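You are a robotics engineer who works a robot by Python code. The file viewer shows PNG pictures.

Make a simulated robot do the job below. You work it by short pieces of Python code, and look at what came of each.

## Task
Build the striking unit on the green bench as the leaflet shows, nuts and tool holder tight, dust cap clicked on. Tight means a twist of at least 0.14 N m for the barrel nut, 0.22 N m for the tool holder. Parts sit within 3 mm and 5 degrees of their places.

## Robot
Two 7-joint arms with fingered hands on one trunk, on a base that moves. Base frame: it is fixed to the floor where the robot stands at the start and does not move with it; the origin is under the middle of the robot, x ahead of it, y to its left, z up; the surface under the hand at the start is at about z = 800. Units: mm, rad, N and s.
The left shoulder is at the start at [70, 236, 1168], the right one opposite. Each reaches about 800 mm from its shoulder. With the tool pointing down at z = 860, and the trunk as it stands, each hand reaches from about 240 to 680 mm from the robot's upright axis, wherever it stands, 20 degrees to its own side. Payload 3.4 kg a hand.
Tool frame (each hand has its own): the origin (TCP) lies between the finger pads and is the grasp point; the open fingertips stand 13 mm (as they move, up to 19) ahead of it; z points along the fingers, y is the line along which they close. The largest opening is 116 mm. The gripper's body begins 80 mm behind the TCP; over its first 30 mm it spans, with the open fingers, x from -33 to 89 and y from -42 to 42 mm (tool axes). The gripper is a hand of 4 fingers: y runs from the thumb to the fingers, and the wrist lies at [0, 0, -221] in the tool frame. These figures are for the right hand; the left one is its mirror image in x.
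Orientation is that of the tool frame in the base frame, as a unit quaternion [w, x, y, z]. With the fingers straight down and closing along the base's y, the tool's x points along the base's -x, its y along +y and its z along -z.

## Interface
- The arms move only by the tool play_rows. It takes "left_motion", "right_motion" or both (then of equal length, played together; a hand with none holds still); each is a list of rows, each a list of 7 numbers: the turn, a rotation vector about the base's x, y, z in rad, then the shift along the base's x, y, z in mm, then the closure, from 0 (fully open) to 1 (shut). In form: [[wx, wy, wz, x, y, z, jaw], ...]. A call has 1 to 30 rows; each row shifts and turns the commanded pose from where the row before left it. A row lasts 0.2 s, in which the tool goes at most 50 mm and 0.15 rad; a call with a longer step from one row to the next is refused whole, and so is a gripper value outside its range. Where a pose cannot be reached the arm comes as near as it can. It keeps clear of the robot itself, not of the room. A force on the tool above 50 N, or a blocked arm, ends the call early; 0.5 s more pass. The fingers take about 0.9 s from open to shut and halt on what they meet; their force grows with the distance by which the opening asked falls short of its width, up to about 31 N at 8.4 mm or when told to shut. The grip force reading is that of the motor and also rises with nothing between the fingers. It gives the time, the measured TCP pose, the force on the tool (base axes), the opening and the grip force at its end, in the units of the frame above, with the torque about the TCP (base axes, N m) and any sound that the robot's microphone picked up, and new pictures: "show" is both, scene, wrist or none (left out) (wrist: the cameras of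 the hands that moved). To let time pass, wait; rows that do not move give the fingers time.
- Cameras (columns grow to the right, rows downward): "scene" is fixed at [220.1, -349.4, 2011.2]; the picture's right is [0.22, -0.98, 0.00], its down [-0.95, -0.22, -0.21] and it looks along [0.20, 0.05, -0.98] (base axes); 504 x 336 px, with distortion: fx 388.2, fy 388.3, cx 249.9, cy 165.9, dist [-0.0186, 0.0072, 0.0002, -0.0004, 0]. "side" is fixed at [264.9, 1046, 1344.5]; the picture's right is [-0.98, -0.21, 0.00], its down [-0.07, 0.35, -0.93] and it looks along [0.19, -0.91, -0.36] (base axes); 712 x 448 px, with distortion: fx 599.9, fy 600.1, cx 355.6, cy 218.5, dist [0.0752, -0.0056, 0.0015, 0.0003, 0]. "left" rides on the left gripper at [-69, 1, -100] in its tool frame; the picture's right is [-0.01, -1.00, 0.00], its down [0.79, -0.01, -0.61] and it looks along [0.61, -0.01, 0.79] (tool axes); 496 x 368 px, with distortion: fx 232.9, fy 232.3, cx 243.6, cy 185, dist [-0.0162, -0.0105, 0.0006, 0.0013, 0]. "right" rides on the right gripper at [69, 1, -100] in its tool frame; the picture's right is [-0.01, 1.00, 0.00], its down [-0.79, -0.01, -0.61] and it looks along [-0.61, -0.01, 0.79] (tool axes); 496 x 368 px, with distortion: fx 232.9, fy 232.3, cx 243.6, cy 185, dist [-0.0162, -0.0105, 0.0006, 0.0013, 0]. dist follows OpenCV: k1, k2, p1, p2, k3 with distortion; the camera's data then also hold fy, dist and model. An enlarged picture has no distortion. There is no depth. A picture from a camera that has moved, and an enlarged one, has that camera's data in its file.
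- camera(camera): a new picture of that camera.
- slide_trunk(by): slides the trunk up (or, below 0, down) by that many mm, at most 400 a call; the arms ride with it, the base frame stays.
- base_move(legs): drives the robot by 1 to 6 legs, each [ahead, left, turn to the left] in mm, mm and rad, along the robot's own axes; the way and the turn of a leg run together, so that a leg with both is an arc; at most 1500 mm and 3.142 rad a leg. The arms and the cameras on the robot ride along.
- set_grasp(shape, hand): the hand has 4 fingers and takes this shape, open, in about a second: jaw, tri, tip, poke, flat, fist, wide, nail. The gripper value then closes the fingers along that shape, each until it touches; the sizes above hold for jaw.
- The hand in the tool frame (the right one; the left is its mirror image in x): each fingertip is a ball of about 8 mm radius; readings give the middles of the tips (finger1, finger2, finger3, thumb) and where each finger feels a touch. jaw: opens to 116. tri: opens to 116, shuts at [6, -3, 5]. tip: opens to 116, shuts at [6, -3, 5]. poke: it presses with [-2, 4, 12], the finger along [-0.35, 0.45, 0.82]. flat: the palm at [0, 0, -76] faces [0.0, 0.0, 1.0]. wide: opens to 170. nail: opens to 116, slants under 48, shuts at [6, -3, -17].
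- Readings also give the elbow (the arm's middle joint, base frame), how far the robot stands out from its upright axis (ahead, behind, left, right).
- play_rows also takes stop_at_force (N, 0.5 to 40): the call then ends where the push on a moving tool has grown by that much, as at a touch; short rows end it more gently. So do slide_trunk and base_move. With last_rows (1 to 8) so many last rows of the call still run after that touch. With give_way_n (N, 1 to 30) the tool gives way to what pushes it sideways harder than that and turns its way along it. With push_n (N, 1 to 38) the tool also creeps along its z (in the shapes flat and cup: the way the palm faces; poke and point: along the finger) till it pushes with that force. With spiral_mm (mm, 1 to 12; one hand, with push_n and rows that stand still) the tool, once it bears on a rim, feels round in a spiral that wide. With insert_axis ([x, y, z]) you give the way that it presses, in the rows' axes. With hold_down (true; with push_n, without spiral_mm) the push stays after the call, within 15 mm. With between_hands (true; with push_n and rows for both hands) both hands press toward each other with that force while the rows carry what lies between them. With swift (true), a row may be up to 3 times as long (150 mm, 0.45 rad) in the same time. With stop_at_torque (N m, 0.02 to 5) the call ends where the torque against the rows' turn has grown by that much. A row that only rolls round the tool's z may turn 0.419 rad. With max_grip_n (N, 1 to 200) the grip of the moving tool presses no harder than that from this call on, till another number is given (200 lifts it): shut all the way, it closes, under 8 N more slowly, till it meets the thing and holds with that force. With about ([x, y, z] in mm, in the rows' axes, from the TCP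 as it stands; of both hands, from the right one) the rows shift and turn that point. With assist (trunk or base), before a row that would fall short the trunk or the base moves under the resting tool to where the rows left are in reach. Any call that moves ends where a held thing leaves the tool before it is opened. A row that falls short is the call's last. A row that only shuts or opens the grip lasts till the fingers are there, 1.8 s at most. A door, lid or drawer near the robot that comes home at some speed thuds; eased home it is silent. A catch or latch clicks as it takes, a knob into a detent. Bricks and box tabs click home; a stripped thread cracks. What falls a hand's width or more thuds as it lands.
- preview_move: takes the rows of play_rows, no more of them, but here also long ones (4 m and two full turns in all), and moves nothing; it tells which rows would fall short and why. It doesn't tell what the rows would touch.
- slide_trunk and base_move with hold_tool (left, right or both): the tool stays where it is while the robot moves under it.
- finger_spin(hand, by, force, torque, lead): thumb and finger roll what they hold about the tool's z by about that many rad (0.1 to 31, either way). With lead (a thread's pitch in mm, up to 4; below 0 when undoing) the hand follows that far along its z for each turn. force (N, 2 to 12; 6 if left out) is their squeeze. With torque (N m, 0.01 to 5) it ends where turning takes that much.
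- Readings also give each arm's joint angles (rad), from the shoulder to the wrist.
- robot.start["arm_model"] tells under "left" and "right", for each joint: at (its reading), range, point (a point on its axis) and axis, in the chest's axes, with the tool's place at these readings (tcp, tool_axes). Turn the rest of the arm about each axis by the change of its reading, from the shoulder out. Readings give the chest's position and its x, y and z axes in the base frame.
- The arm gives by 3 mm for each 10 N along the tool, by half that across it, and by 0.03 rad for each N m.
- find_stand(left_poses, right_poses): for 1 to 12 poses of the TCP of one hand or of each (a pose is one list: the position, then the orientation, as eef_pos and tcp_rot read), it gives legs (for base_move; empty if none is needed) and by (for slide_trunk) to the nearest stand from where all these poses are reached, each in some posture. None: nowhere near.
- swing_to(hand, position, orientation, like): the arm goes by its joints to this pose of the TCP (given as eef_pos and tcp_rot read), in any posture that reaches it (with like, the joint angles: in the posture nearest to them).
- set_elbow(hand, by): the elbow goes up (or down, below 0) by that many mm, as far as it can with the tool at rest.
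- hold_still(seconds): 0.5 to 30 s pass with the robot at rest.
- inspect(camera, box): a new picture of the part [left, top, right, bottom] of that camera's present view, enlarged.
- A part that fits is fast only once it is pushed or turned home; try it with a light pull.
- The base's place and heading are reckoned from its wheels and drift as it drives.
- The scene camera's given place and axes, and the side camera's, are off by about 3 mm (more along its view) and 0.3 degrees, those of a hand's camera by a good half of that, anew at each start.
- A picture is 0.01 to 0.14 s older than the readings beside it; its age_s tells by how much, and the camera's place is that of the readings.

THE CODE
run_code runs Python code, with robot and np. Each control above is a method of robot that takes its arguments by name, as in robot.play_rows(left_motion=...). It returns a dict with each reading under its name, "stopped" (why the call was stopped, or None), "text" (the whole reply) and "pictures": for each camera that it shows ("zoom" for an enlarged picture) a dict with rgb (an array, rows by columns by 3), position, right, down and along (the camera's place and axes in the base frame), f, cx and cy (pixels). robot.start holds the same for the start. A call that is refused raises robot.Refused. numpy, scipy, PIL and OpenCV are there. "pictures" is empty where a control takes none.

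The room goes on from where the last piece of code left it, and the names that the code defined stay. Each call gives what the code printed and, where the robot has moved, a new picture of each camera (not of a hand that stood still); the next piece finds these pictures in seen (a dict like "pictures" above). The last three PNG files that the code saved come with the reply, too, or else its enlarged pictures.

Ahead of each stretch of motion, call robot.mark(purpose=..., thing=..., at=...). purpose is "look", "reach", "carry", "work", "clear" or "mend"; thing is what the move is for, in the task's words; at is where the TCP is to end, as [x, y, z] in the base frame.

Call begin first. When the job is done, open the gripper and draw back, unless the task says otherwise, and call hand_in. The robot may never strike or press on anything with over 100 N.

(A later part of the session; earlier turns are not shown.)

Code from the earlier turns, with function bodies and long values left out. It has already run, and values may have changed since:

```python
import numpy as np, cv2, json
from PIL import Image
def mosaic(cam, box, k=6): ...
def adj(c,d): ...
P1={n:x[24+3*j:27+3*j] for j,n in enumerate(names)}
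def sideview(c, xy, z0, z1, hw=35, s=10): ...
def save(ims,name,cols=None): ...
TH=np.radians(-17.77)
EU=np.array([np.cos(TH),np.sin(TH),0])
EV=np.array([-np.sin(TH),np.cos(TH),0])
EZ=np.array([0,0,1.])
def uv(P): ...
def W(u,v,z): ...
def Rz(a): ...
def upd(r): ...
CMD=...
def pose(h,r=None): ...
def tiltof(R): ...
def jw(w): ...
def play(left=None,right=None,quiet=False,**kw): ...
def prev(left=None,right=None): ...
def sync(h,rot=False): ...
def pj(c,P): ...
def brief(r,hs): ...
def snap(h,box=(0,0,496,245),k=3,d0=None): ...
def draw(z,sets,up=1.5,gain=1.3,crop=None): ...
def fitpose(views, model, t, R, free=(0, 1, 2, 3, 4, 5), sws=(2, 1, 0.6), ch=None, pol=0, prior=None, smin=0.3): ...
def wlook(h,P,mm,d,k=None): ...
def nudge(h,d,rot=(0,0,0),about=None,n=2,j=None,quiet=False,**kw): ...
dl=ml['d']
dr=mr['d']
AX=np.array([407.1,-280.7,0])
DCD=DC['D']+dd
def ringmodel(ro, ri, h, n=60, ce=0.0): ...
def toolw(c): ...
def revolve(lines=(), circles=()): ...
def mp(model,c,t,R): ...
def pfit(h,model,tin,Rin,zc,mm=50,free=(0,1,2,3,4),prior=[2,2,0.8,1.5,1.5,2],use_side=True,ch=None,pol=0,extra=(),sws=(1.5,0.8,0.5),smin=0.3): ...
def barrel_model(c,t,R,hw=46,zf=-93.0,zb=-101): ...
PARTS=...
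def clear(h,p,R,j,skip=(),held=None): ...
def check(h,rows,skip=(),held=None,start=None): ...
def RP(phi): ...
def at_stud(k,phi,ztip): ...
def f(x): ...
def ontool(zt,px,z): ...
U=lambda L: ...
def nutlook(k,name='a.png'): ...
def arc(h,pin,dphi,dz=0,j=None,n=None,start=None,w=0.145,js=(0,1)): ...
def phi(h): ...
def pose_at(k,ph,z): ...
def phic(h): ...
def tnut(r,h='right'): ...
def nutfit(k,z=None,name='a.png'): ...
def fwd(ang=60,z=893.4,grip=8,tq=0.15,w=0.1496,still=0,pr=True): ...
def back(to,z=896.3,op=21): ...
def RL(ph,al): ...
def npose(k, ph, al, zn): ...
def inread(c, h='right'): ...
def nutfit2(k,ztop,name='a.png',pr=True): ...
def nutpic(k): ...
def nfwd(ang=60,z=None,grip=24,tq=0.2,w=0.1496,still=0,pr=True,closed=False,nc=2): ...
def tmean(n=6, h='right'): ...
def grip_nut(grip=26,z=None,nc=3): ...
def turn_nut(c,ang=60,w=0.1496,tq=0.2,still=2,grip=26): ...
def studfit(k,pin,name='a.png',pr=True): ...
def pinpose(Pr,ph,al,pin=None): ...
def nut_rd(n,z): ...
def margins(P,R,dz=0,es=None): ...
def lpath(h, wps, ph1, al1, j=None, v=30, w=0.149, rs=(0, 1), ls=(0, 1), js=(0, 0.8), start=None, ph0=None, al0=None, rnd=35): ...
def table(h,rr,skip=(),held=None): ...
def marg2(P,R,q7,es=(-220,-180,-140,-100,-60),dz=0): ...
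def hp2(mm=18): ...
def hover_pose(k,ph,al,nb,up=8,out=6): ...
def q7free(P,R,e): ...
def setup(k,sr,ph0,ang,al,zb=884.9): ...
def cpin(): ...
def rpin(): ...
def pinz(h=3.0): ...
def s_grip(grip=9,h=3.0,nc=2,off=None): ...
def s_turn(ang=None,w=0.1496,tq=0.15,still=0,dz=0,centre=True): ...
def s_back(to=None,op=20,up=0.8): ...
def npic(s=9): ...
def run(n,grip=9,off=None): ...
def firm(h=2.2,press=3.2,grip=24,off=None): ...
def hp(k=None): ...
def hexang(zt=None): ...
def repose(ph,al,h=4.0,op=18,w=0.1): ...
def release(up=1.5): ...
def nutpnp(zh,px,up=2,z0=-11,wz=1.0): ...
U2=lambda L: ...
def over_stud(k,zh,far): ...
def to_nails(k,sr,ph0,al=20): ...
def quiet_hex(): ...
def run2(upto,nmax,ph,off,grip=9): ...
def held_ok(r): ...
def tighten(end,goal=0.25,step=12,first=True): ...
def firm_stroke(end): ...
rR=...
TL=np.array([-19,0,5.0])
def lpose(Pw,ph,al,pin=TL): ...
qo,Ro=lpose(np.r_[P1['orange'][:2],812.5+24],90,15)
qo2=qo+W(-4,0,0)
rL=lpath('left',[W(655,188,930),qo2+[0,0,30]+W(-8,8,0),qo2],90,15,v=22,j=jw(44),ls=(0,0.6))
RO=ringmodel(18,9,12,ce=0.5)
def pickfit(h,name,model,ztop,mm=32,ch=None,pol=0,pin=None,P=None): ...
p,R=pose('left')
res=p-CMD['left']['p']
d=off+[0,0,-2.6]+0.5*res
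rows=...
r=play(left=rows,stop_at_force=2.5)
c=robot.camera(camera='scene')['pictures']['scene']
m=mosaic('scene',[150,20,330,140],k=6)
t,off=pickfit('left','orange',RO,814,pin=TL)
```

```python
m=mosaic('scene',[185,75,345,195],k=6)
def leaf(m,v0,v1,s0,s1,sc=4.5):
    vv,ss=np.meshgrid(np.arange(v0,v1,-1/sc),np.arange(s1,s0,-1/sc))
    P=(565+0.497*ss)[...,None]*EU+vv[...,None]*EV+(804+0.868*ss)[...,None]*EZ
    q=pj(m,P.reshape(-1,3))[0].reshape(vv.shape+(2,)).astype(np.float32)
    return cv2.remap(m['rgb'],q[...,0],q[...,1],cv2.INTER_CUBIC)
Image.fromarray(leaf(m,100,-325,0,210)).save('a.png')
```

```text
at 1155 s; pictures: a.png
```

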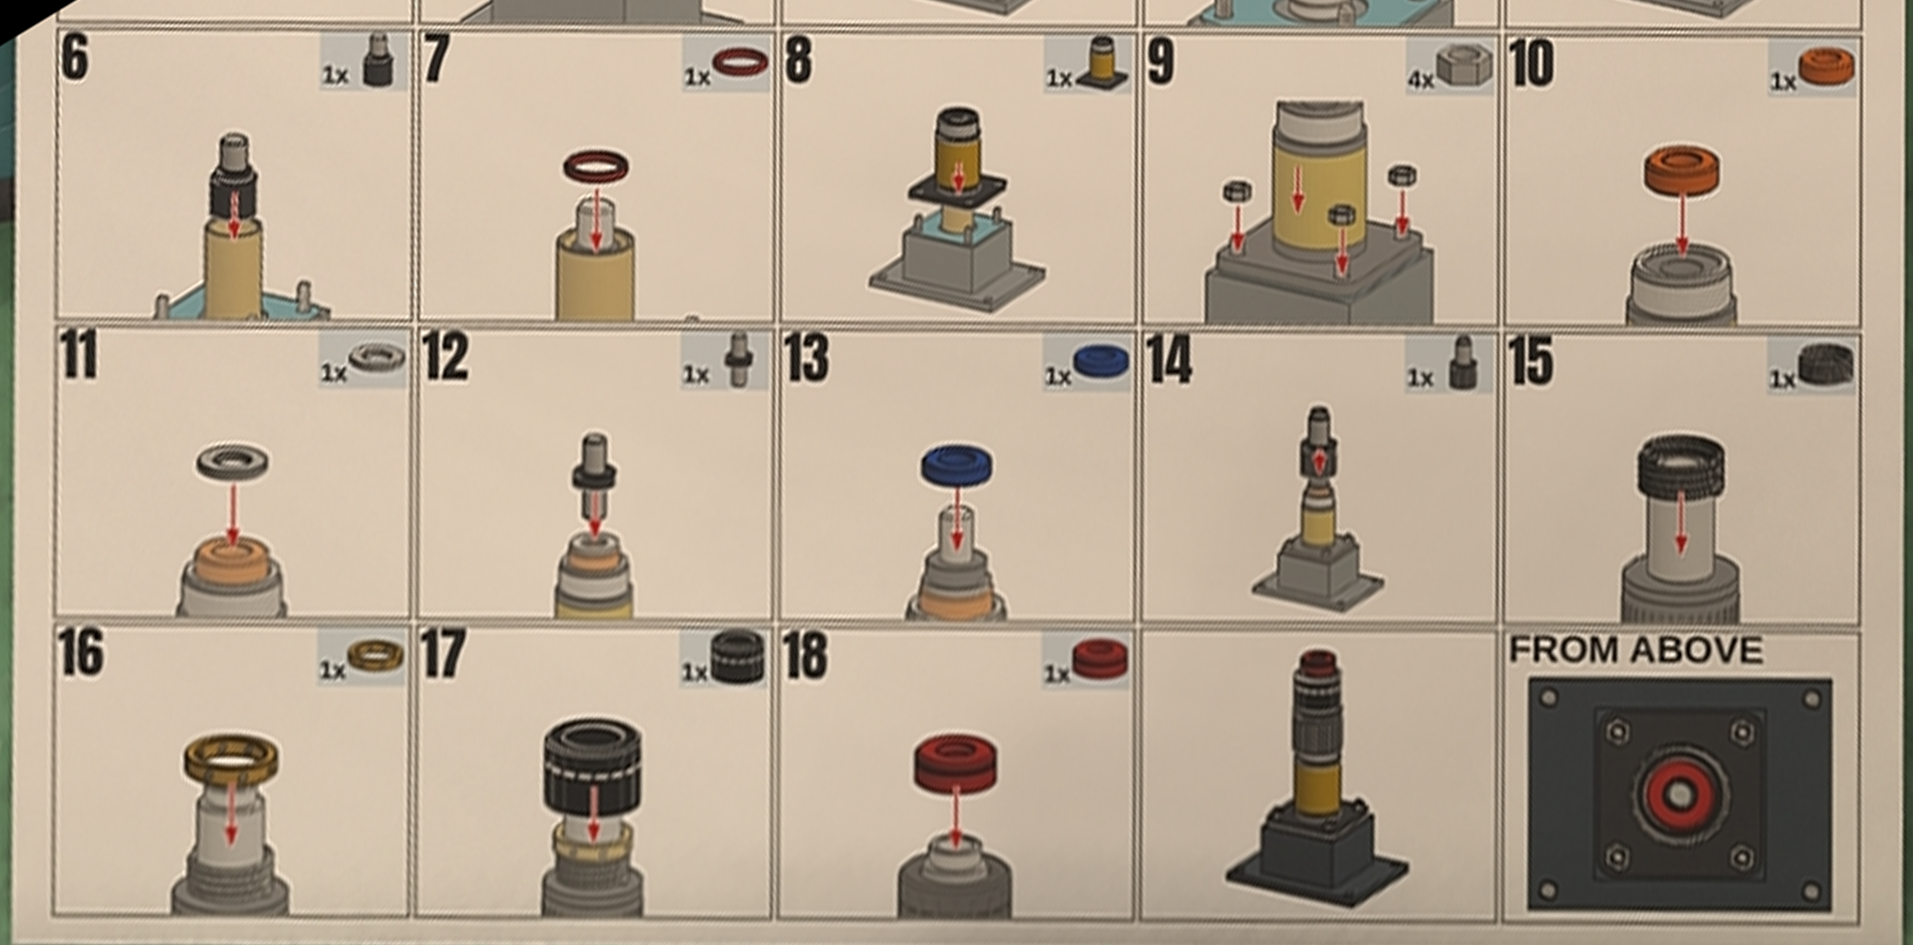

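```python
robot.mark(purpose='reach',thing='orange ring',at=list(map(float,pose('left')[0]+W(1.1,-0.3,0))))
d=W(1.1,-0.3,0)
r=play(left=[[0,0,0,d[0]/2,d[1]/2,0,jw(41)],[0,0,0,d[0]/2,d[1]/2,0,jw(38)],[0,0,0,0,0,0,1.0]],max_grip_n=7)
t,off=pickfit('left','orange',RO,814,pin=TL)
```

```text
left t 1156.2 p [735.5 -97.7 818.8] d_cmd [0.39 0.93 0.99] yaw 72.46 tilt [ -4.48 -13.71] F [0.9, 0.6, 2.6] T [0.04, -0.03, -0.02] w 28.9 g 6.6
   tips [[-19.2, 22.5, 4.3], [19.2, 12.1, 0.6], [19.3, -12.2, 1.4], [-18.4, -24.0, 4.3]] touch [[-17.6, 17.4, 4.0], None, None, [-19.9, -19.4, 5.4]] q [1.105, 0.553, -1.667, 0.829, -1.356, 0.991, 0.164] elb uv [ 471.26  243.86 1185.8 ]
reg 21 dp [-0.52  0.87 -0.13] dr [-0.06  0.16  0.2 ] res 0.26 sd [0.15 0.34 0.18]
part uv [729.66 150.45 814.  ] {'n': 91, 'med': 1.08, 'inl': 0.49} pw-read [0.21 2.49 3.06]
part-pin uv [ 0.21 -0.55  1.75]
at 1156 s; pictures: scene, left, side, a.png
```

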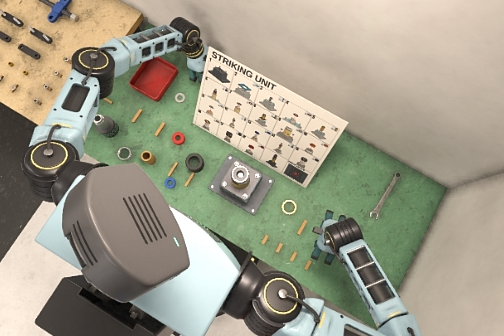

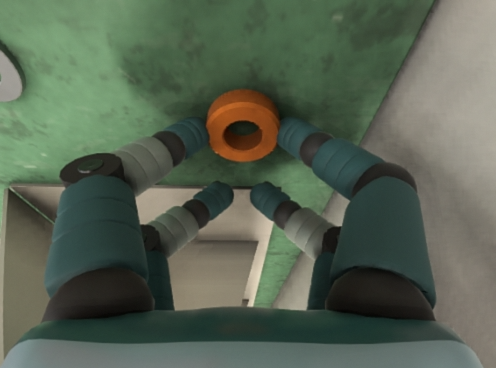

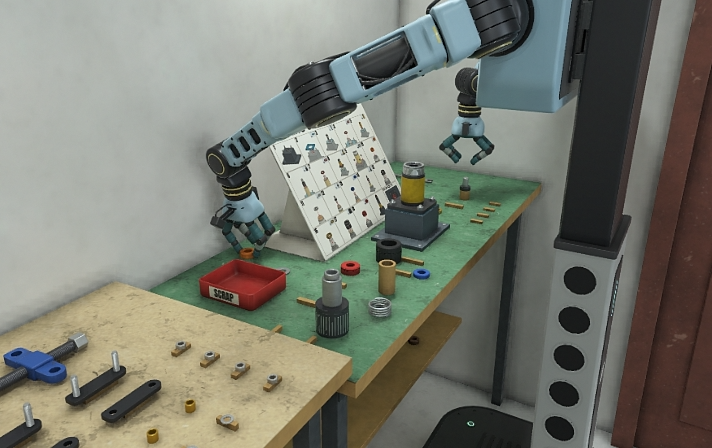

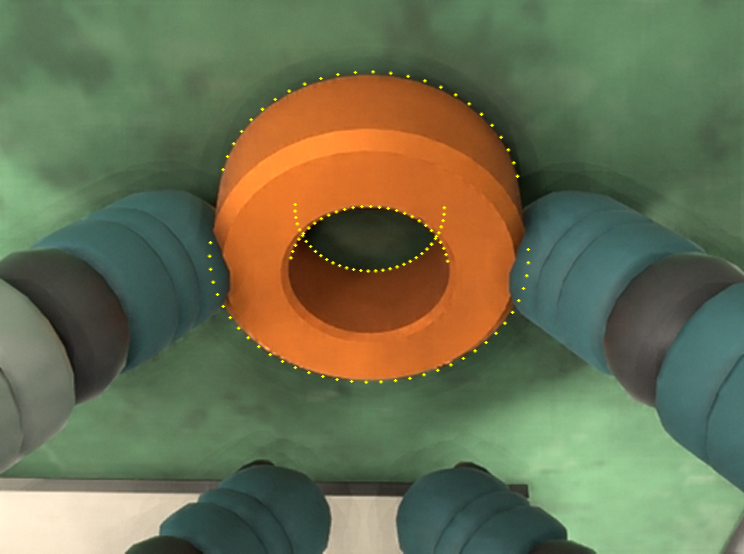

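```python
PARTS.pop('orange',None)
robot.mark(purpose='carry',thing='orange ring',at=[float(a) for a in lpose(AX+[0,0,990] if len(AX)==3 else np.r_[AX,990],60,15)[0]])
print(AX)
rows=[[0,0,0,0,0,2,1.0],[0,0,0,*(-2*EU[:2]),6,1.0],[0,0,0,*(-5*EU[:2]),12,1.0]]
r=play(left=rows,max_grip_n=7)
m=snap('left',d0=dl);pw,Rw=toolw(adj(m,m['d']))
tin=np.array([-19,0,5])+Rw.T@np.array([0,0,1.7]);Rin=Rw.T
t,R_,zh,zs,pw,Rw=pfit('left',RO,tin,Rin,pw[2],mm=32)
save([draw(zh,[mp(RO,zh,t,R_)],up=1.3),draw(zs,[mp(RO,zs,t,R_)],up=1.3)],'a.png')
```

```text
[ 407.1 -280.7    0. ]
left t 1157.4 p [727.4 -96.1 838.9] d_cmd [-1.04  0.4   1.09] yaw 72.56 tilt [ -4.46 -13.7 ] F [-0.8, 0.7, 0.7] T [0.0, -0.03, -0.01] w 28.5 g 7.5
   tips [[-19.2, 22.5, 4.3], [19.2, 12.1, 0.6], [19.4, -11.4, 2.5], [-19.1, -24.1, 5.2]] touch [[-17.7, 17.2, 4.0], None, None, [-18.5, -17.6, 4.3]] q [1.145, 0.637, -1.682, 0.984, -1.388, 0.997, 0.25] elb uv [ 465.74  261.73 1198.2 ]
reg 18 dp [-1.63 -0.71  0.96] dr [0.07 0.03 0.27] res 0.12 sd [0.07 0.21 0.12]
reg 18 dp [-1.64 -0.75  0.94] dr [0.08 0.03 0.26] res 0.14 sd [0.08 0.24 0.14]
top [249.36 292.58 832.82] tilt uv [ 0.91 -1.4 ] {'n': 171, 'med': 0.36, 'inl': 0.75} in tool [-17.73  -0.44   3.39]
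at 1157 s; pictures: scene, left, side, a.png
```

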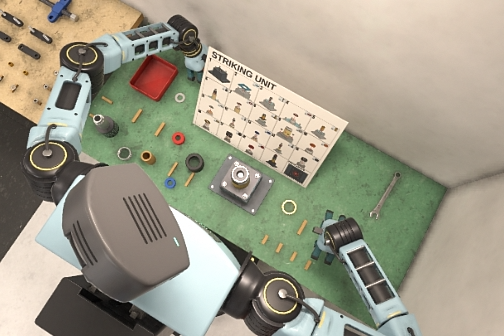

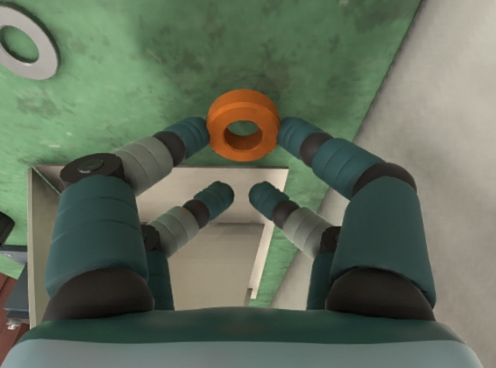

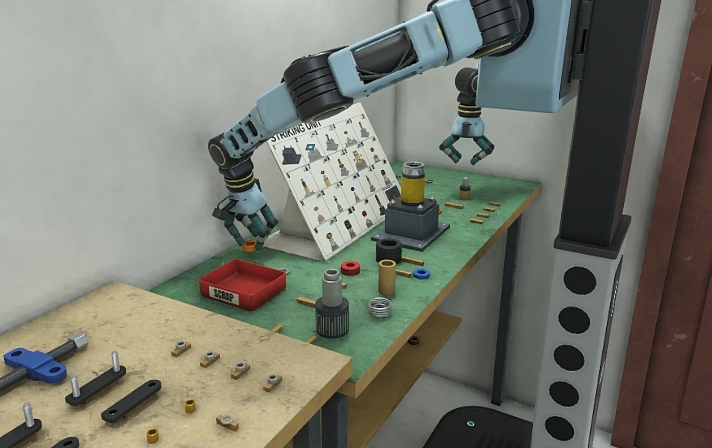

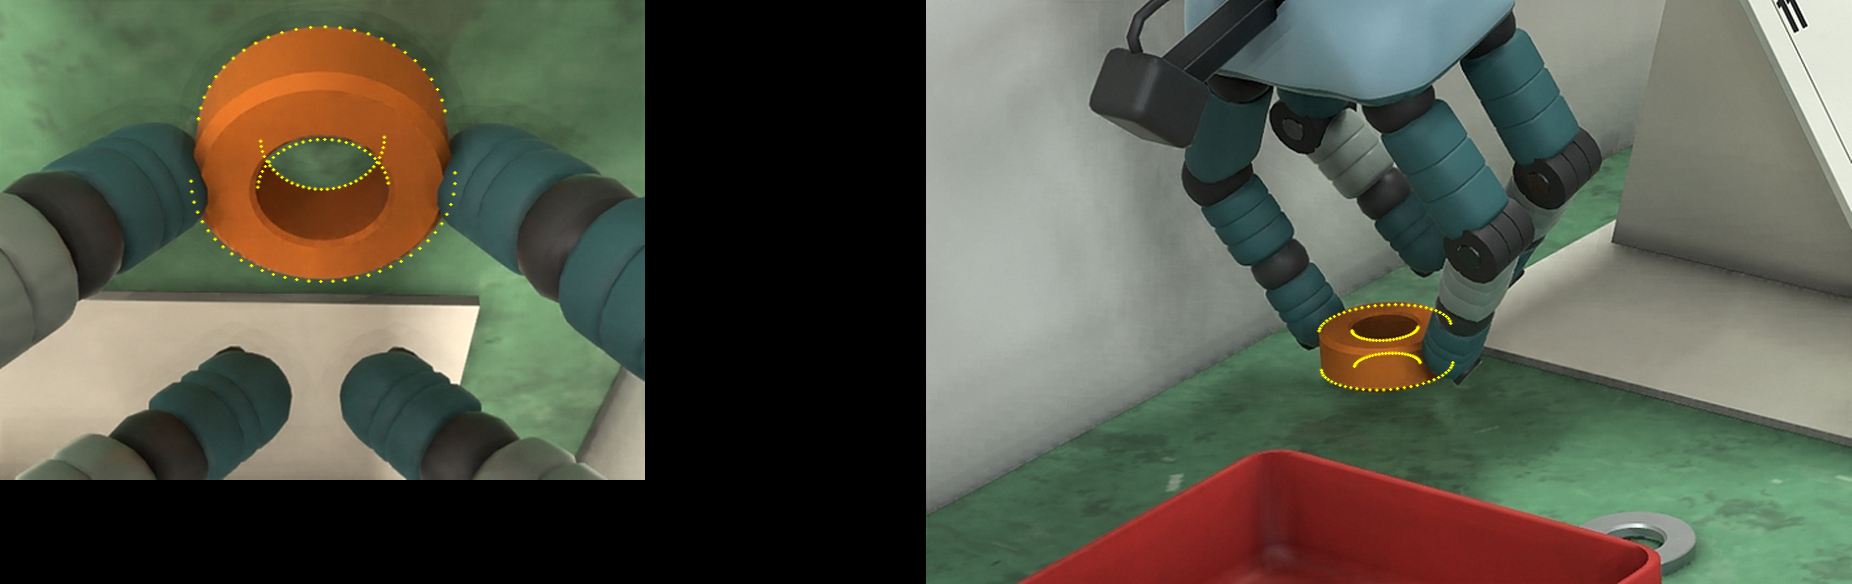

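```python
tinO=np.array([-18.2,-0.45,3.4]);RinO=RL(90,15).T
BC=AX+W(0.4,-1.0,0)
def heldring(tin,Rin,ro,h):
    a=np.linspace(0,2*np.pi,12,endpoint=False);S=[]
    for z in(-2,-h+2):
        for q in a: S.append(np.r_[tin+Rin@[(ro-2)*np.cos(q),(ro-2)*np.sin(q),z],2,0])
    return np.array(S)
HO=heldring(tinO,RinO,18,12)
for ph in(40,50,60,75,90):
    p1,R1=lpose(BC+[0,0,975.3+12+9],ph,15,pin=tinO)
    wps=[W(620,165,900),W(500,110,985),p1+W(-3,60,22),p1]
    rows=lpath('left',wps,ph,15,v=36,rs=(0.3,0.9),rnd=60)
    check('left',rows,held=HO)
    print(ph,uv(p1))
    if ph==60: table('left',rows,held=HO);prev(left=rows)
```

```text
left 17 rows; nearest [('tower', (8.8, 17)), ('bench', (21.5, 1)), ('leaflet', (26.3, 2)), ('wall', (27.8, 1))] wrist dist 280 533
40 [ 460.3  -157.64 1001.97]
left 17 rows; nearest [('tower', (8.8, 17)), ('bench', (21.6, 1)), ('leaflet', (26.3, 2)), ('wall', (27.8, 1))] wrist dist 275 533
50 [ 462.3  -159.76 1001.97]
left 17 rows; nearest [('tower', (8.8, 17)), ('bench', (21.6, 1)), ('leaflet', (26.3, 2)), ('wall', (27.8, 1))] wrist dist 271 533
60 [ 464.64 -161.49 1001.97]
1 [711. 135. 845.] phi 90 wd 526 [(25, 'bench'), (34, 'wall'), (38, 'leaflet')]
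2 [682. 144. 862.] phi 90 wd 494 [(26, 'leaflet'), (42, 'bench'), (48, 'tray')]
3 [654. 153. 880.] phi 90 wd 463 [(34, 'leaflet'), (50, 'tray'), (57, 'washer')]
4 [625. 156. 898.] phi 90 wd 430 [(35, 'leaflet'), (62, 'tray'), (75, 'washer')]
5 [596. 152. 917.] phi 90 wd 396 [(37, 'leaflet'), (80, 'tray'), (94, 'washer')]
6 [569. 142. 936.] phi 88 wd 364 [(49, 'leaflet'), (102, 'tray'), (115, 'washer')]
7 [543. 129. 955.] phi 85 wd 333 [(72, 'leaflet'), (124, 'cap'), (125, 'tray')]
8 [519. 112. 972.] phi 82 wd 304 [(97, 'leaflet'), (133, 'pstand'), (139, 'cap')]
9 [500.  86. 986.] phi 78 wd 282 [(112, 'leaflet'), (136, 'pstand'), (139, 'sleeve')]
10 [490.  55. 995.] phi 75 wd 272 [(124, 'leaflet'), (138, 'sleeve'), (147, 'pstand')]
11 [ 484.   21. 1001.] phi 72 wd 271 [(118, 'tower'), (132, 'leaflet'), (142, 'sleeve')]
12 [ 478.  -12. 1007.] phi 69 wd 274 [(87, 'tower'), (134, 'base'), (134, 'studs')]
13 [ 472.  -46. 1014.] phi 66 wd 282 [(60, 'tower'), (122, 'studs'), (124, 'base')]
14 [ 467.  -80. 1017.] phi 63 wd 296 [(41, 'tower'), (113, 'studs'), (118, 'base')]
15 [ 464. -114. 1015.] phi 60 wd 316 [(23, 'tower'), (106, 'studs'), (115, 'base')]
16 [ 464. -147. 1007.] phi 60 wd 339 [(14, 'tower'), (99, 'studs'), (107, 'base')]
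17 [ 465. -161. 1002.] phi 60 wd 350 [(9, 'tower'), (96, 'studs'), (102, 'base')]
preview: ['every row is in reach']
left 17 rows; nearest [('tower', (8.8, 17)), ('bench', (21.6, 1)), ('leaflet', (26.3, 2)), ('wall', (27.8, 1))] wrist dist 264 533
75 [ 468.62 -163.27 1001.97]
left 17 rows; nearest [('tower', (8.8, 17)), ('bench', (21.6, 1)), ('leaflet', (26.3, 2)), ('wall', (27.8, 1))] wrist dist 258 533
90 [ 472.93 -163.95 1001.97]
at 1157 s; pictures: scene, side
```

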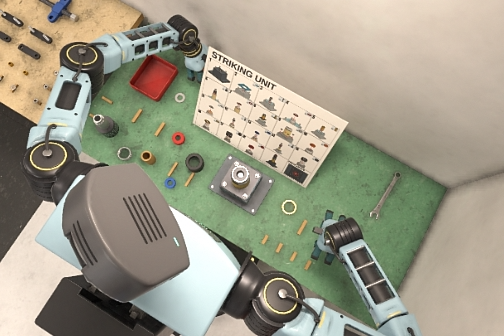

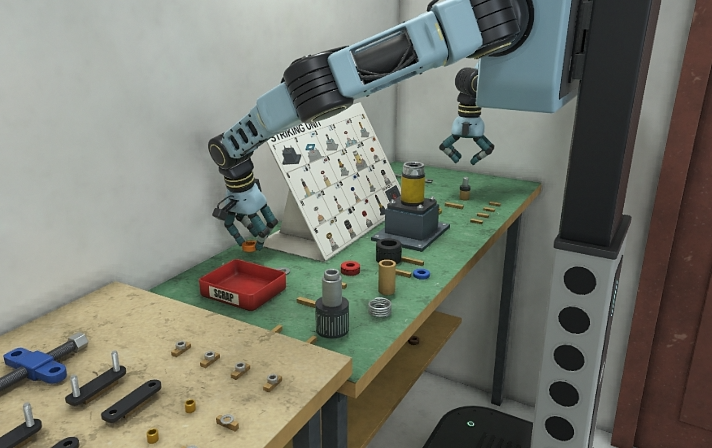

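```python
p1,R1=lpose(BC+[0,0,975.3+12+9],60,15,pin=tinO)
wps=[W(620,168,900),W(500,110,985),p1+W(-3,60,22),p1]
rows=lpath('left',wps,60,15,v=36,rs=(0.3,0.9),rnd=60)
r=play(left=rows,max_grip_n=7)
t,R_,zh,zs,pw,Rw=pfit('left',RO,tinO,RinO,985,mm=42)
tb,Rb,info=fitpose([zh,zs],barrel_model,BC+[0,0,975.3],Rz(TH),free=(0,1,2),sws=(1.5,0.8,0.5));print('barrel',uv(tb-AX),info)
save([draw(zh,[mp(RO,zh,t,R_),mp(barrel_model,zh,tb,Rb)],up=1.6),draw(zs,[mp(RO,zs,t,R_),mp(barrel_model,zs,tb,Rb)],up=1.3)],'a.png')
```

```text
left t 1161.3 p [ 391.6 -295.  1002.2] d_cmd [-1.58  0.59  0.23] yaw 42.57 tilt [-10.87  -9.97] F [-0.1, -1.4, 1.1] T [0.04, -0.03, -0.01] w 27.9 g 6.7
   tips [[-19.2, 22.5, 4.3], [19.2, 12.1, 0.6], [19.4, -11.4, 2.5], [-19.6, -23.8, 4.1]] touch [[-18.8, 16.8, 4.2], None, None, [-18.9, -18.4, 4.1]] q [1.389, 0.361, -1.689, 2.077, -1.712, 1.253, 1.194] elb uv [ 509.14  191.53 1248.6 ]
reg 204 dp [-0.98  1.47 -0.33] dr [-0.03  0.1   0.2 ] res 0.08 sd [0.04 0.02 0.03]
top [ -0.88  -1.29 996.91] tilt uv [0.19 0.49] {'n': 132, 'med': 0.46, 'inl': 0.83} in tool [-17.95  -0.38   3.83]
barrel [  1.02   0.75 975.3 ] {'n': 176, 'med': 0.27, 'inl': 0.91}
at 1161 s; pictures: scene, left, side, a.png
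```

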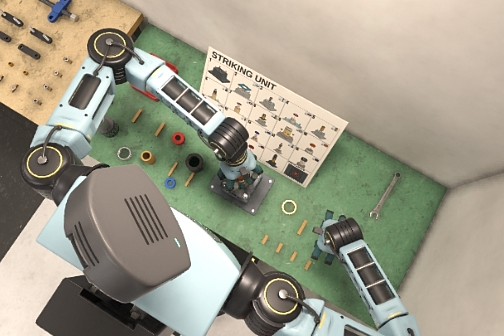

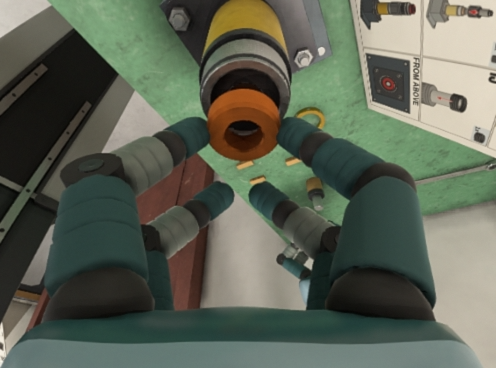

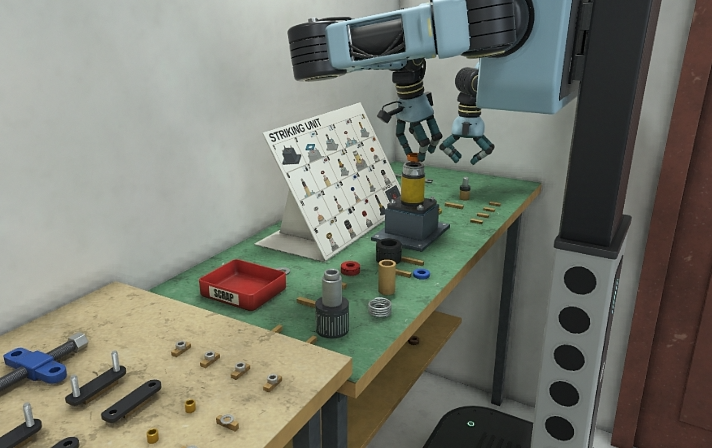

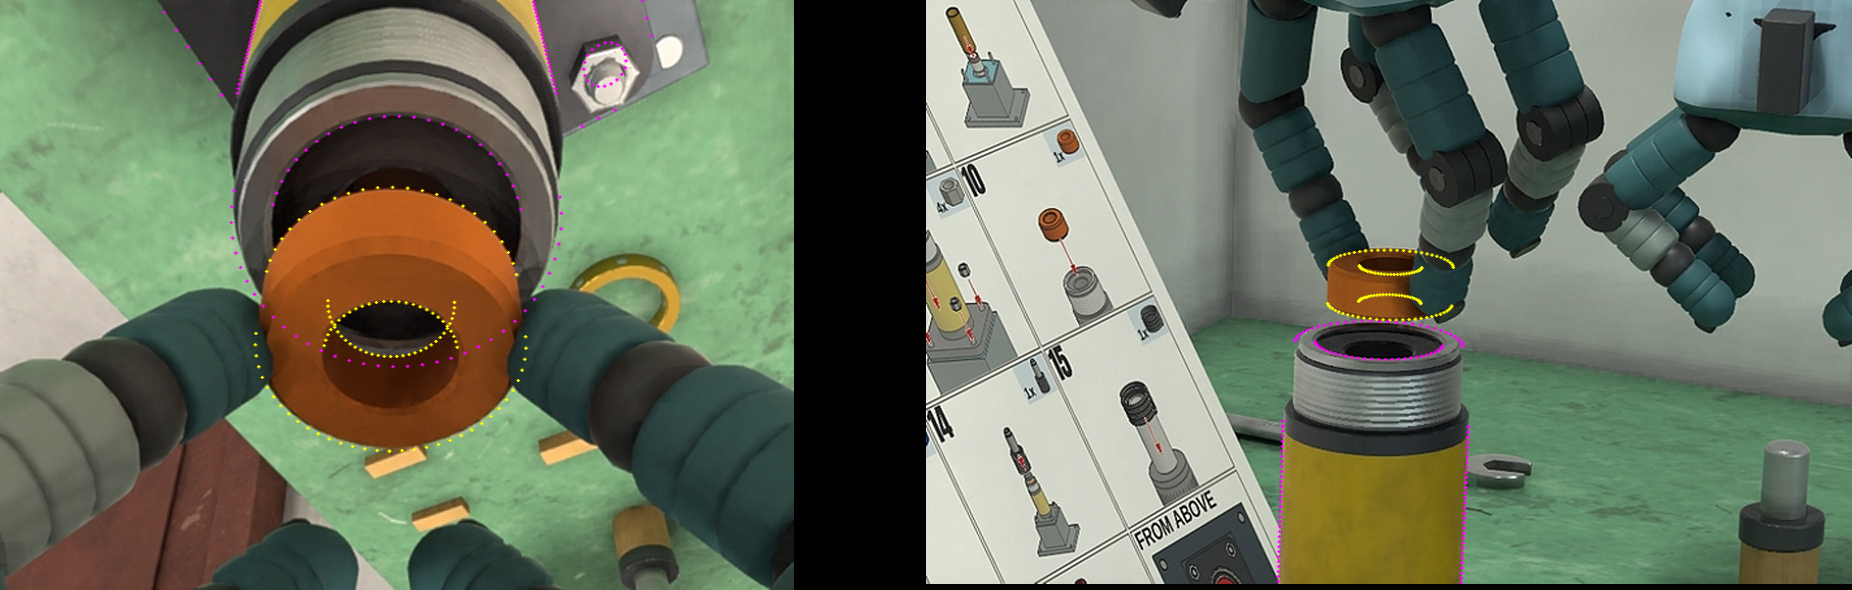

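```python
d=tb-t;d[2]=-7.5
r=nudge('left',d,n=3,max_grip_n=7)
def rel(model,tin,Rin,zc,mm=42,bm=barrel_model,bz=975.3,h='left',**kw):
    t,R_,zh,zs,pw,Rw=pfit(h,model,tin,Rin,zc,mm=mm,**kw)
    tb,Rb,info=fitpose([zh,zs],bm,BC+[0,0,bz],Rz(TH),free=(0,1,2),sws=(1.5,0.8,0.5));print('base',uv(tb-AX),info,'part-base',uv(t-tb))
    save([draw(zh,[mp(model,zh,t,R_),mp(bm,zh,tb,Rb)],up=1.6),draw(zs,[mp(model,zs,t,R_),mp(bm,zs,tb,Rb)],up=1.3)],'a.png')
    return t,R_,tb,pw,Rw,zh,zs
t,R_,tb,pw,Rw,zh,zs=rel(RO,tinO,RinO,980,mm=38)
```

```text
left t 1162.6 p [ 394.3 -294.2  994.6] d_cmd [-1.32  0.03  0.13] yaw 42.57 tilt [-10.87  -9.97] F [1.1, 0.2, -0.1] T [0.03, 0.03, 0.01] w 27.9 g 7.0
   tips [[-19.2, 22.5, 4.3], [19.2, 12.1, 0.6], [19.4, -11.4, 2.5], [-19.6, -23.8, 4.1]] touch [[-19.3, 16.6, 3.7], None, None, [-18.4, -17.7, 4.2]] q [1.379, 0.37, -1.7, 2.07, -1.728, 1.241, 1.182] elb uv [ 507.66  195.15 1243.7 ]
   moved uv [ 2.33  1.59 -7.6 ] asked [ 1.91  2.04 -7.5 ]
reg 193 dp [-0.59  0.92  1.4 ] dr [-0.09  0.08  0.21] res 0.07 sd [0.03 0.02 0.02]
top [  1.51   1.18 990.24] tilt uv [ 0.18 -1.5 ] {'n': 148, 'med': 0.37, 'inl': 0.81} in tool [-18.29  -0.3    3.39]
base [  1.02   0.77 975.05] {'n': 189, 'med': 0.3, 'inl': 0.9} part-base [ 0.49  0.4  15.19]
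at 1163 s; pictures: scene, left, side, a.png
```

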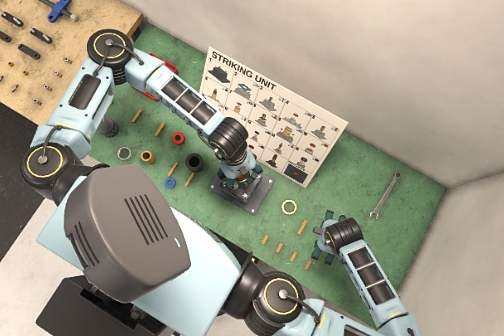

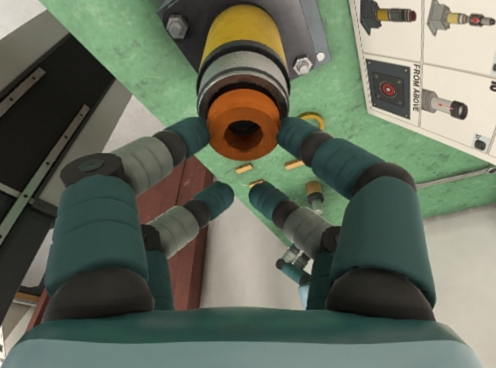

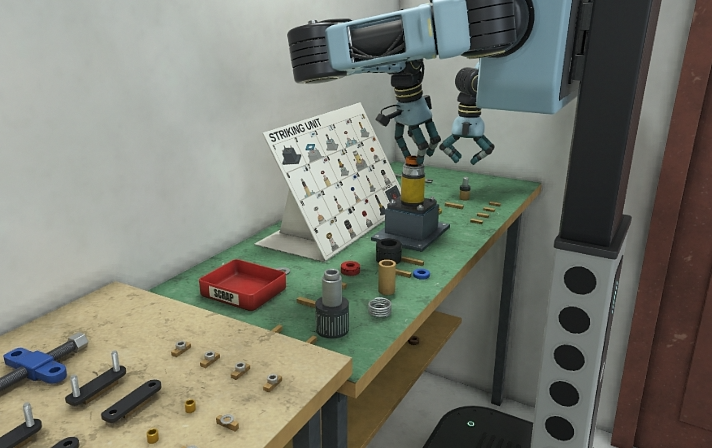

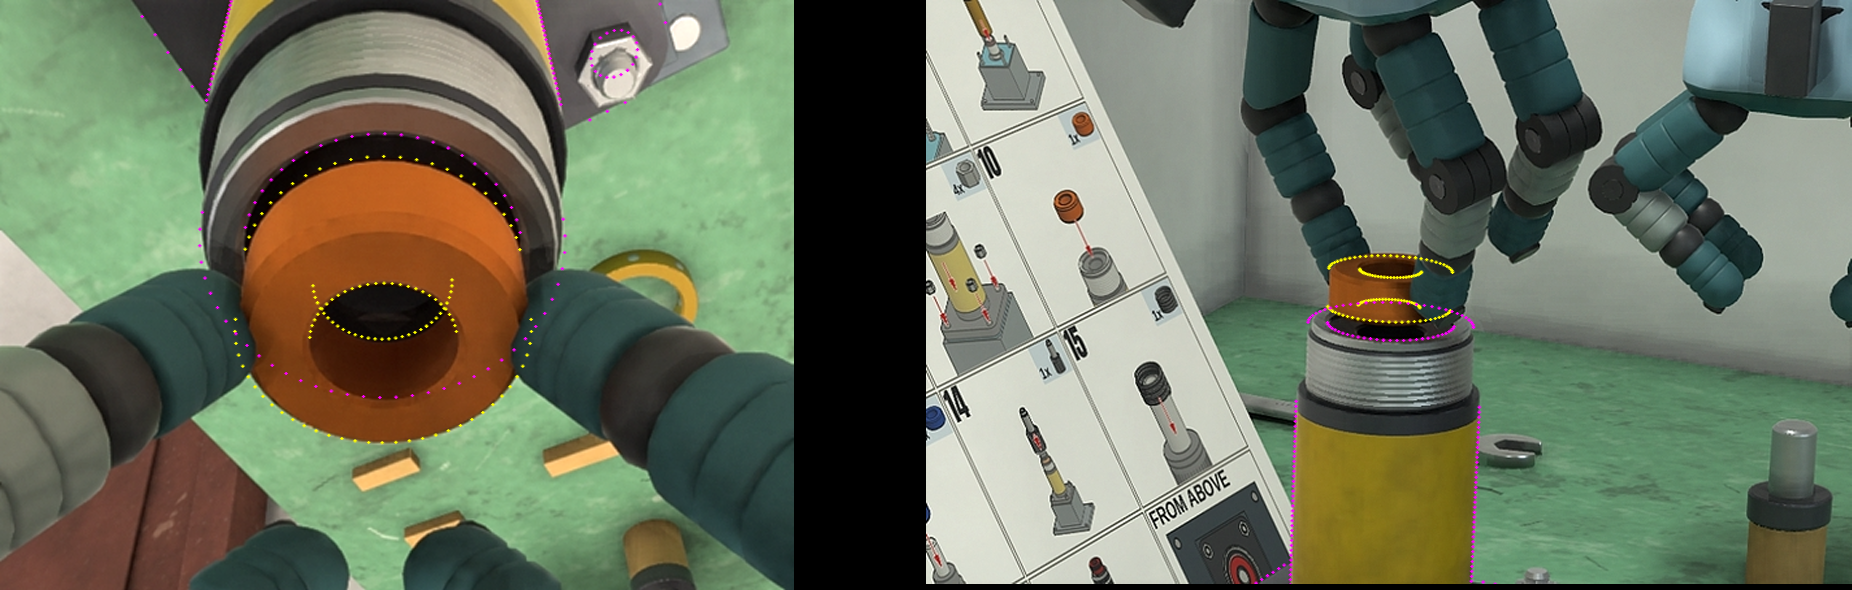

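```python
BC=AX+W(1.0,0.7,0)
d=W(-0.4,-0.3,0)
rows=[[0,0,0,d[0],d[1],-1.0,1.0]]+[[0,0,0,0,0,-1.2,1.0]]*6
r=play(left=rows,max_grip_n=7,stop_at_force=2.5)
if r['stopped']: sync('left')
t,R_,tb,pw,Rw,zh,zs=rel(RO,tinO,RinO,980,mm=38)
```

```text
STOPPED stopped in row 7 (left hand): the force on the tool changed by as much as was asked; the commanded pose now lies on the row's line, as far along as the tool got
stopped in row 7 (left hand): the force on the tool changed by as much as was asked; the commanded pose now lies on the row's line, as far along as the tool got
left t 1164.9 p [ 395.3 -294.4  992.5] d_cmd [ 0.15 -0.01  6.23] yaw 42.56 tilt [-10.66  -9.89] F [0.4, 0.3, 4.1] T [0.05, -0.04, 0.01] w 23.2 g 5.2
   tips [[-18.9, 18.5, 3.0], [19.6, 11.2, 2.4], [18.8, -10.6, 2.4], [-19.0, -18.7, 4.1]] touch [[-18.6, 15.7, 5.0], None, None, [-18.9, -16.7, 4.7]] q [1.374, 0.365, -1.705, 2.063, -1.735, 1.239, 1.178] elb uv [ 507.8   193.41 1242.5 ]
reg 208 dp [-1.54  1.71  1.62] dr [-0.05  0.04  0.22] res 0.07 sd [0.03 0.02 0.02]
top [  1.52   0.95 987.07] tilt uv [0.   0.72] {'n': 120, 'med': 0.37, 'inl': 0.8} in tool [-18.37   0.21   3.28]
base [  0.98   0.79 974.69] {'n': 174, 'med': 0.32, 'inl': 0.89} part-base [ 0.54  0.16 12.38]
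at 1165 s; pictures: scene, left, side, a.png
```

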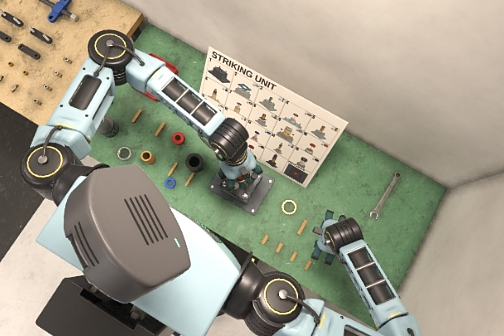

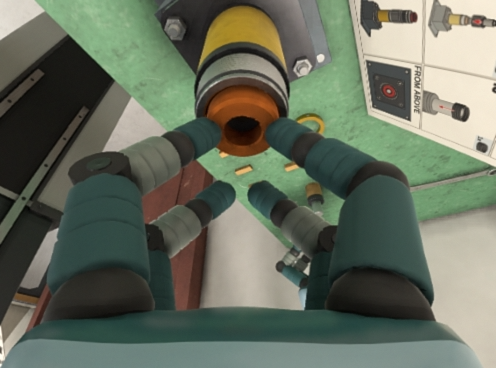

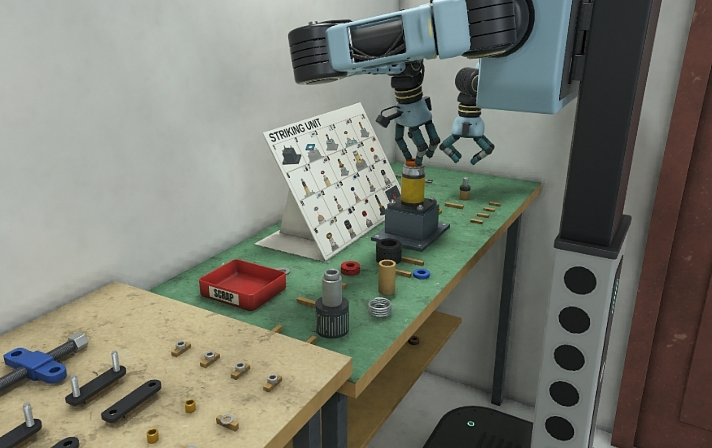

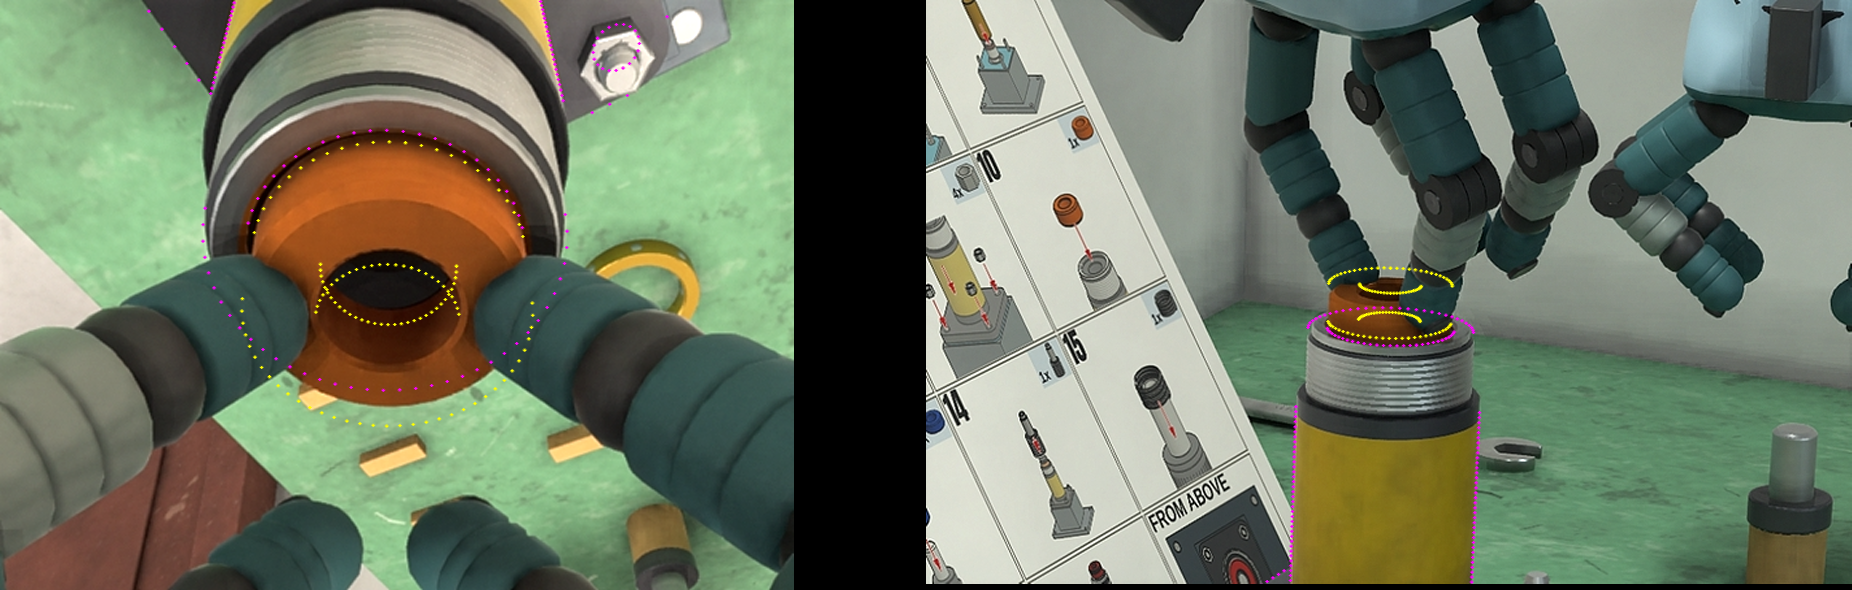

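```python
robot.mark(purpose='clear',thing='orange ring',at=[float(a) for a in pose('left')[0]+[0,0,14]])
r=play(left=[[0,0,0,0,0,1.5,jw(34)],[0,0,0,0,0,4,jw(44)],[0,0,0,0,0,8,jw(54)]],max_grip_n=7,quiet=True)
r=upd(robot.set_grasp(shape='nail',hand='left'));CMD['left']['j']=0.0;brief(r,['left'])
TOWER=[(27,954),(24.3,975.5),(18,983.5)]
m=snap('left',d0=dl);zh=wlook('left',BC+[0,0,975],38,m['d']);zs=wlook('side',BC+[0,0,975],38,DCD)
ROt=revolve([(18,-7.5,-2)],[(16.5,0,1,'back'),(10,0,-1,'all'),(18,-1.5,1,'front')])
to,Ro,info=fitpose([zh,zs],ROt,BC+[0,0,983.3],np.eye(3),free=(0,1,2,3,4),sws=(1.5,0.8,0.5));print(uv(to-AX),tiltof(Ro),info)
tb,Rb,info=fitpose([zh,zs],barrel_model,BC+[0,0,975.3],Rz(TH),free=(0,1,2),sws=(1.5,0.8,0.5));print('base',uv(tb-AX),info)
save([draw(zh,[mp(ROt,zh,to,Ro)],up=1.6),draw(zs,[mp(ROt,zs,to,Ro)],up=1.3)],'a.png')
```

```text
left t 1167.0 p [ 393.9 -293.4 1005.1] d_cmd [-1.4  1.  -0.9] yaw 42.57 tilt [-10.87  -9.97] F [-0.7, 1.4, 0.0] T [0.0, 0.01, -0.02] w 114.7 g 0.1
   tips [[-19.2, 65.2, 4.8], [18.8, 64.0, 5.0], [19.1, -65.0, 5.6], [-18.5, -65.4, 4.8]] touch None q [1.389, 0.372, -1.682, 2.079, -1.709, 1.257, 1.183] elb uv [ 510.47  194.89 1246.9 ]
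reg 248 dp [-0.59  1.28  0.43] dr [-0.07  0.18  0.22] res 0.07 sd [0.02 0.02 0.02]
[  0.9    1.21 984.55] [-1.04 -5.56] {'n': 121, 'med': 0.37, 'inl': 0.8}
base [  0.99   0.74 974.68] {'n': 223, 'med': 0.33, 'inl': 0.82}
at 1167 s; pictures: scene, left, side, a.png
```

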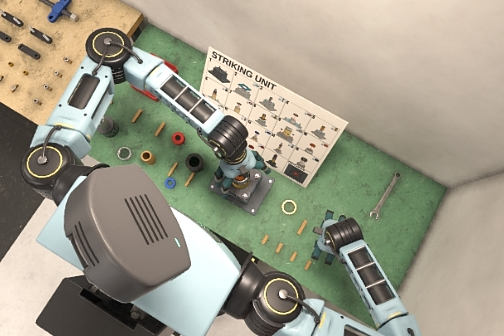

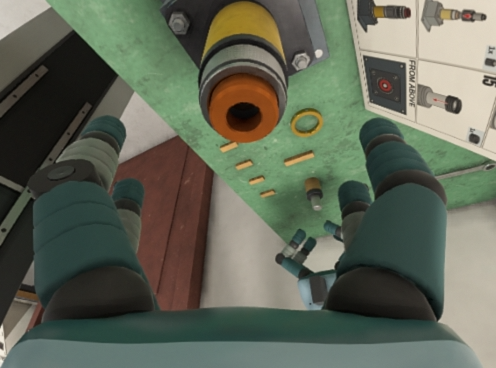

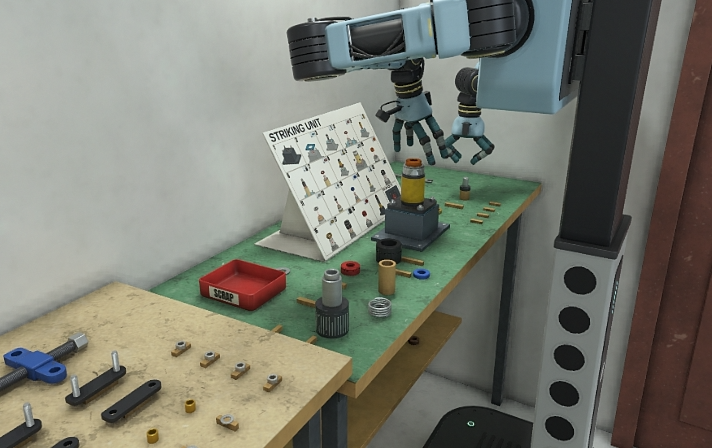

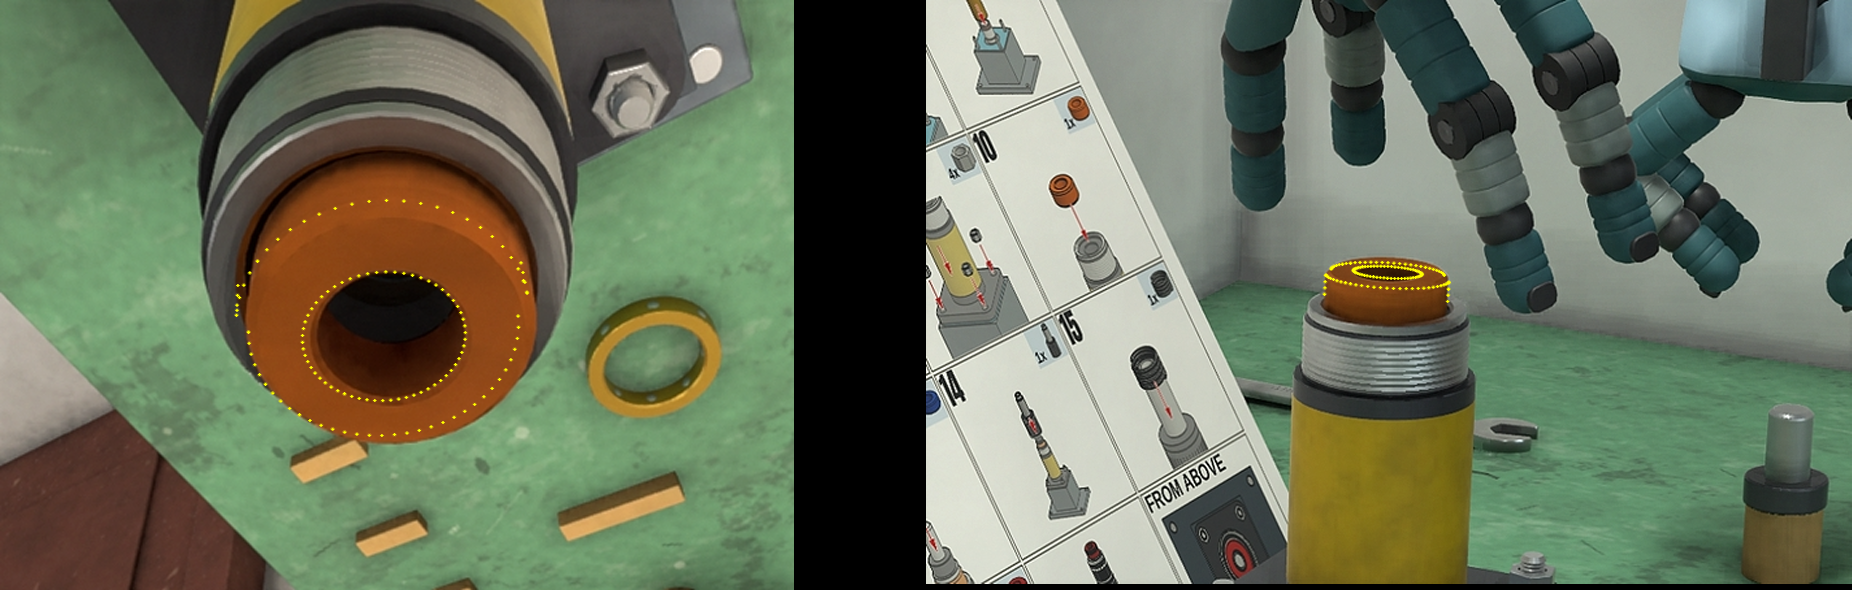

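```python
ROt=revolve([(18,-7.0,-2)],[(18,-1.5,1,'back'),(9,-0.8,-1,'back'),(16.5,0,1,'front')])
zs=wlook('side',BC+[0,0,978],25,DCD)
for fr in((0,1,2),(0,1,2,3,4)):
    to,Ro,info=fitpose([zh,zs],ROt,BC+[0,0,984],np.eye(3),free=fr,sws=(1.2,0.7,0.4),prior=[2,2,2,3,3,3]);print(uv(to-AX),tiltof(Ro),info)
save([sideview(zs,BC[:2],955,995,hw=32,s=14),draw(zh,[mp(ROt,zh,to,Ro)],up=1.6)],'a.png')
NL=np.array([-19,0,-9.8])
for ph in(45,60,75,90,105,120,135):
    p,R=lpose(np.r_[P1['washer'][:2],802],ph,0,pin=NL)
    c=clear('left',p,R,jw(40),skip=('bench','washer'));print(ph,sorted([(round(v),k) for k,v in c.items()])[:3])
```

```text
[  1.41   0.42 984.41] [0. 0.] {'n': 128, 'med': 0.3, 'inl': 0.98}
[  1.45   0.36 984.43] [ 0.03 -0.73] {'n': 126, 'med': 0.31, 'inl': 0.98}
45 [(-2, 'tray'), (19, 'leaflet'), (70, 'cap')]
60 [(9, 'tray'), (21, 'leaflet'), (58, 'cap')]
75 [(14, 'leaflet'), (23, 'tray'), (47, 'cap')]
90 [(10, 'leaflet'), (38, 'tray'), (44, 'cap')]
105 [(12, 'leaflet'), (23, 'tray'), (49, 'cap')]
120 [(9, 'leaflet'), (9, 'tray'), (54, 'cap')]
135 [(-2, 'tray'), (7, 'leaflet'), (57, 'cap')]
at 1167 s; pictures: a.png
```

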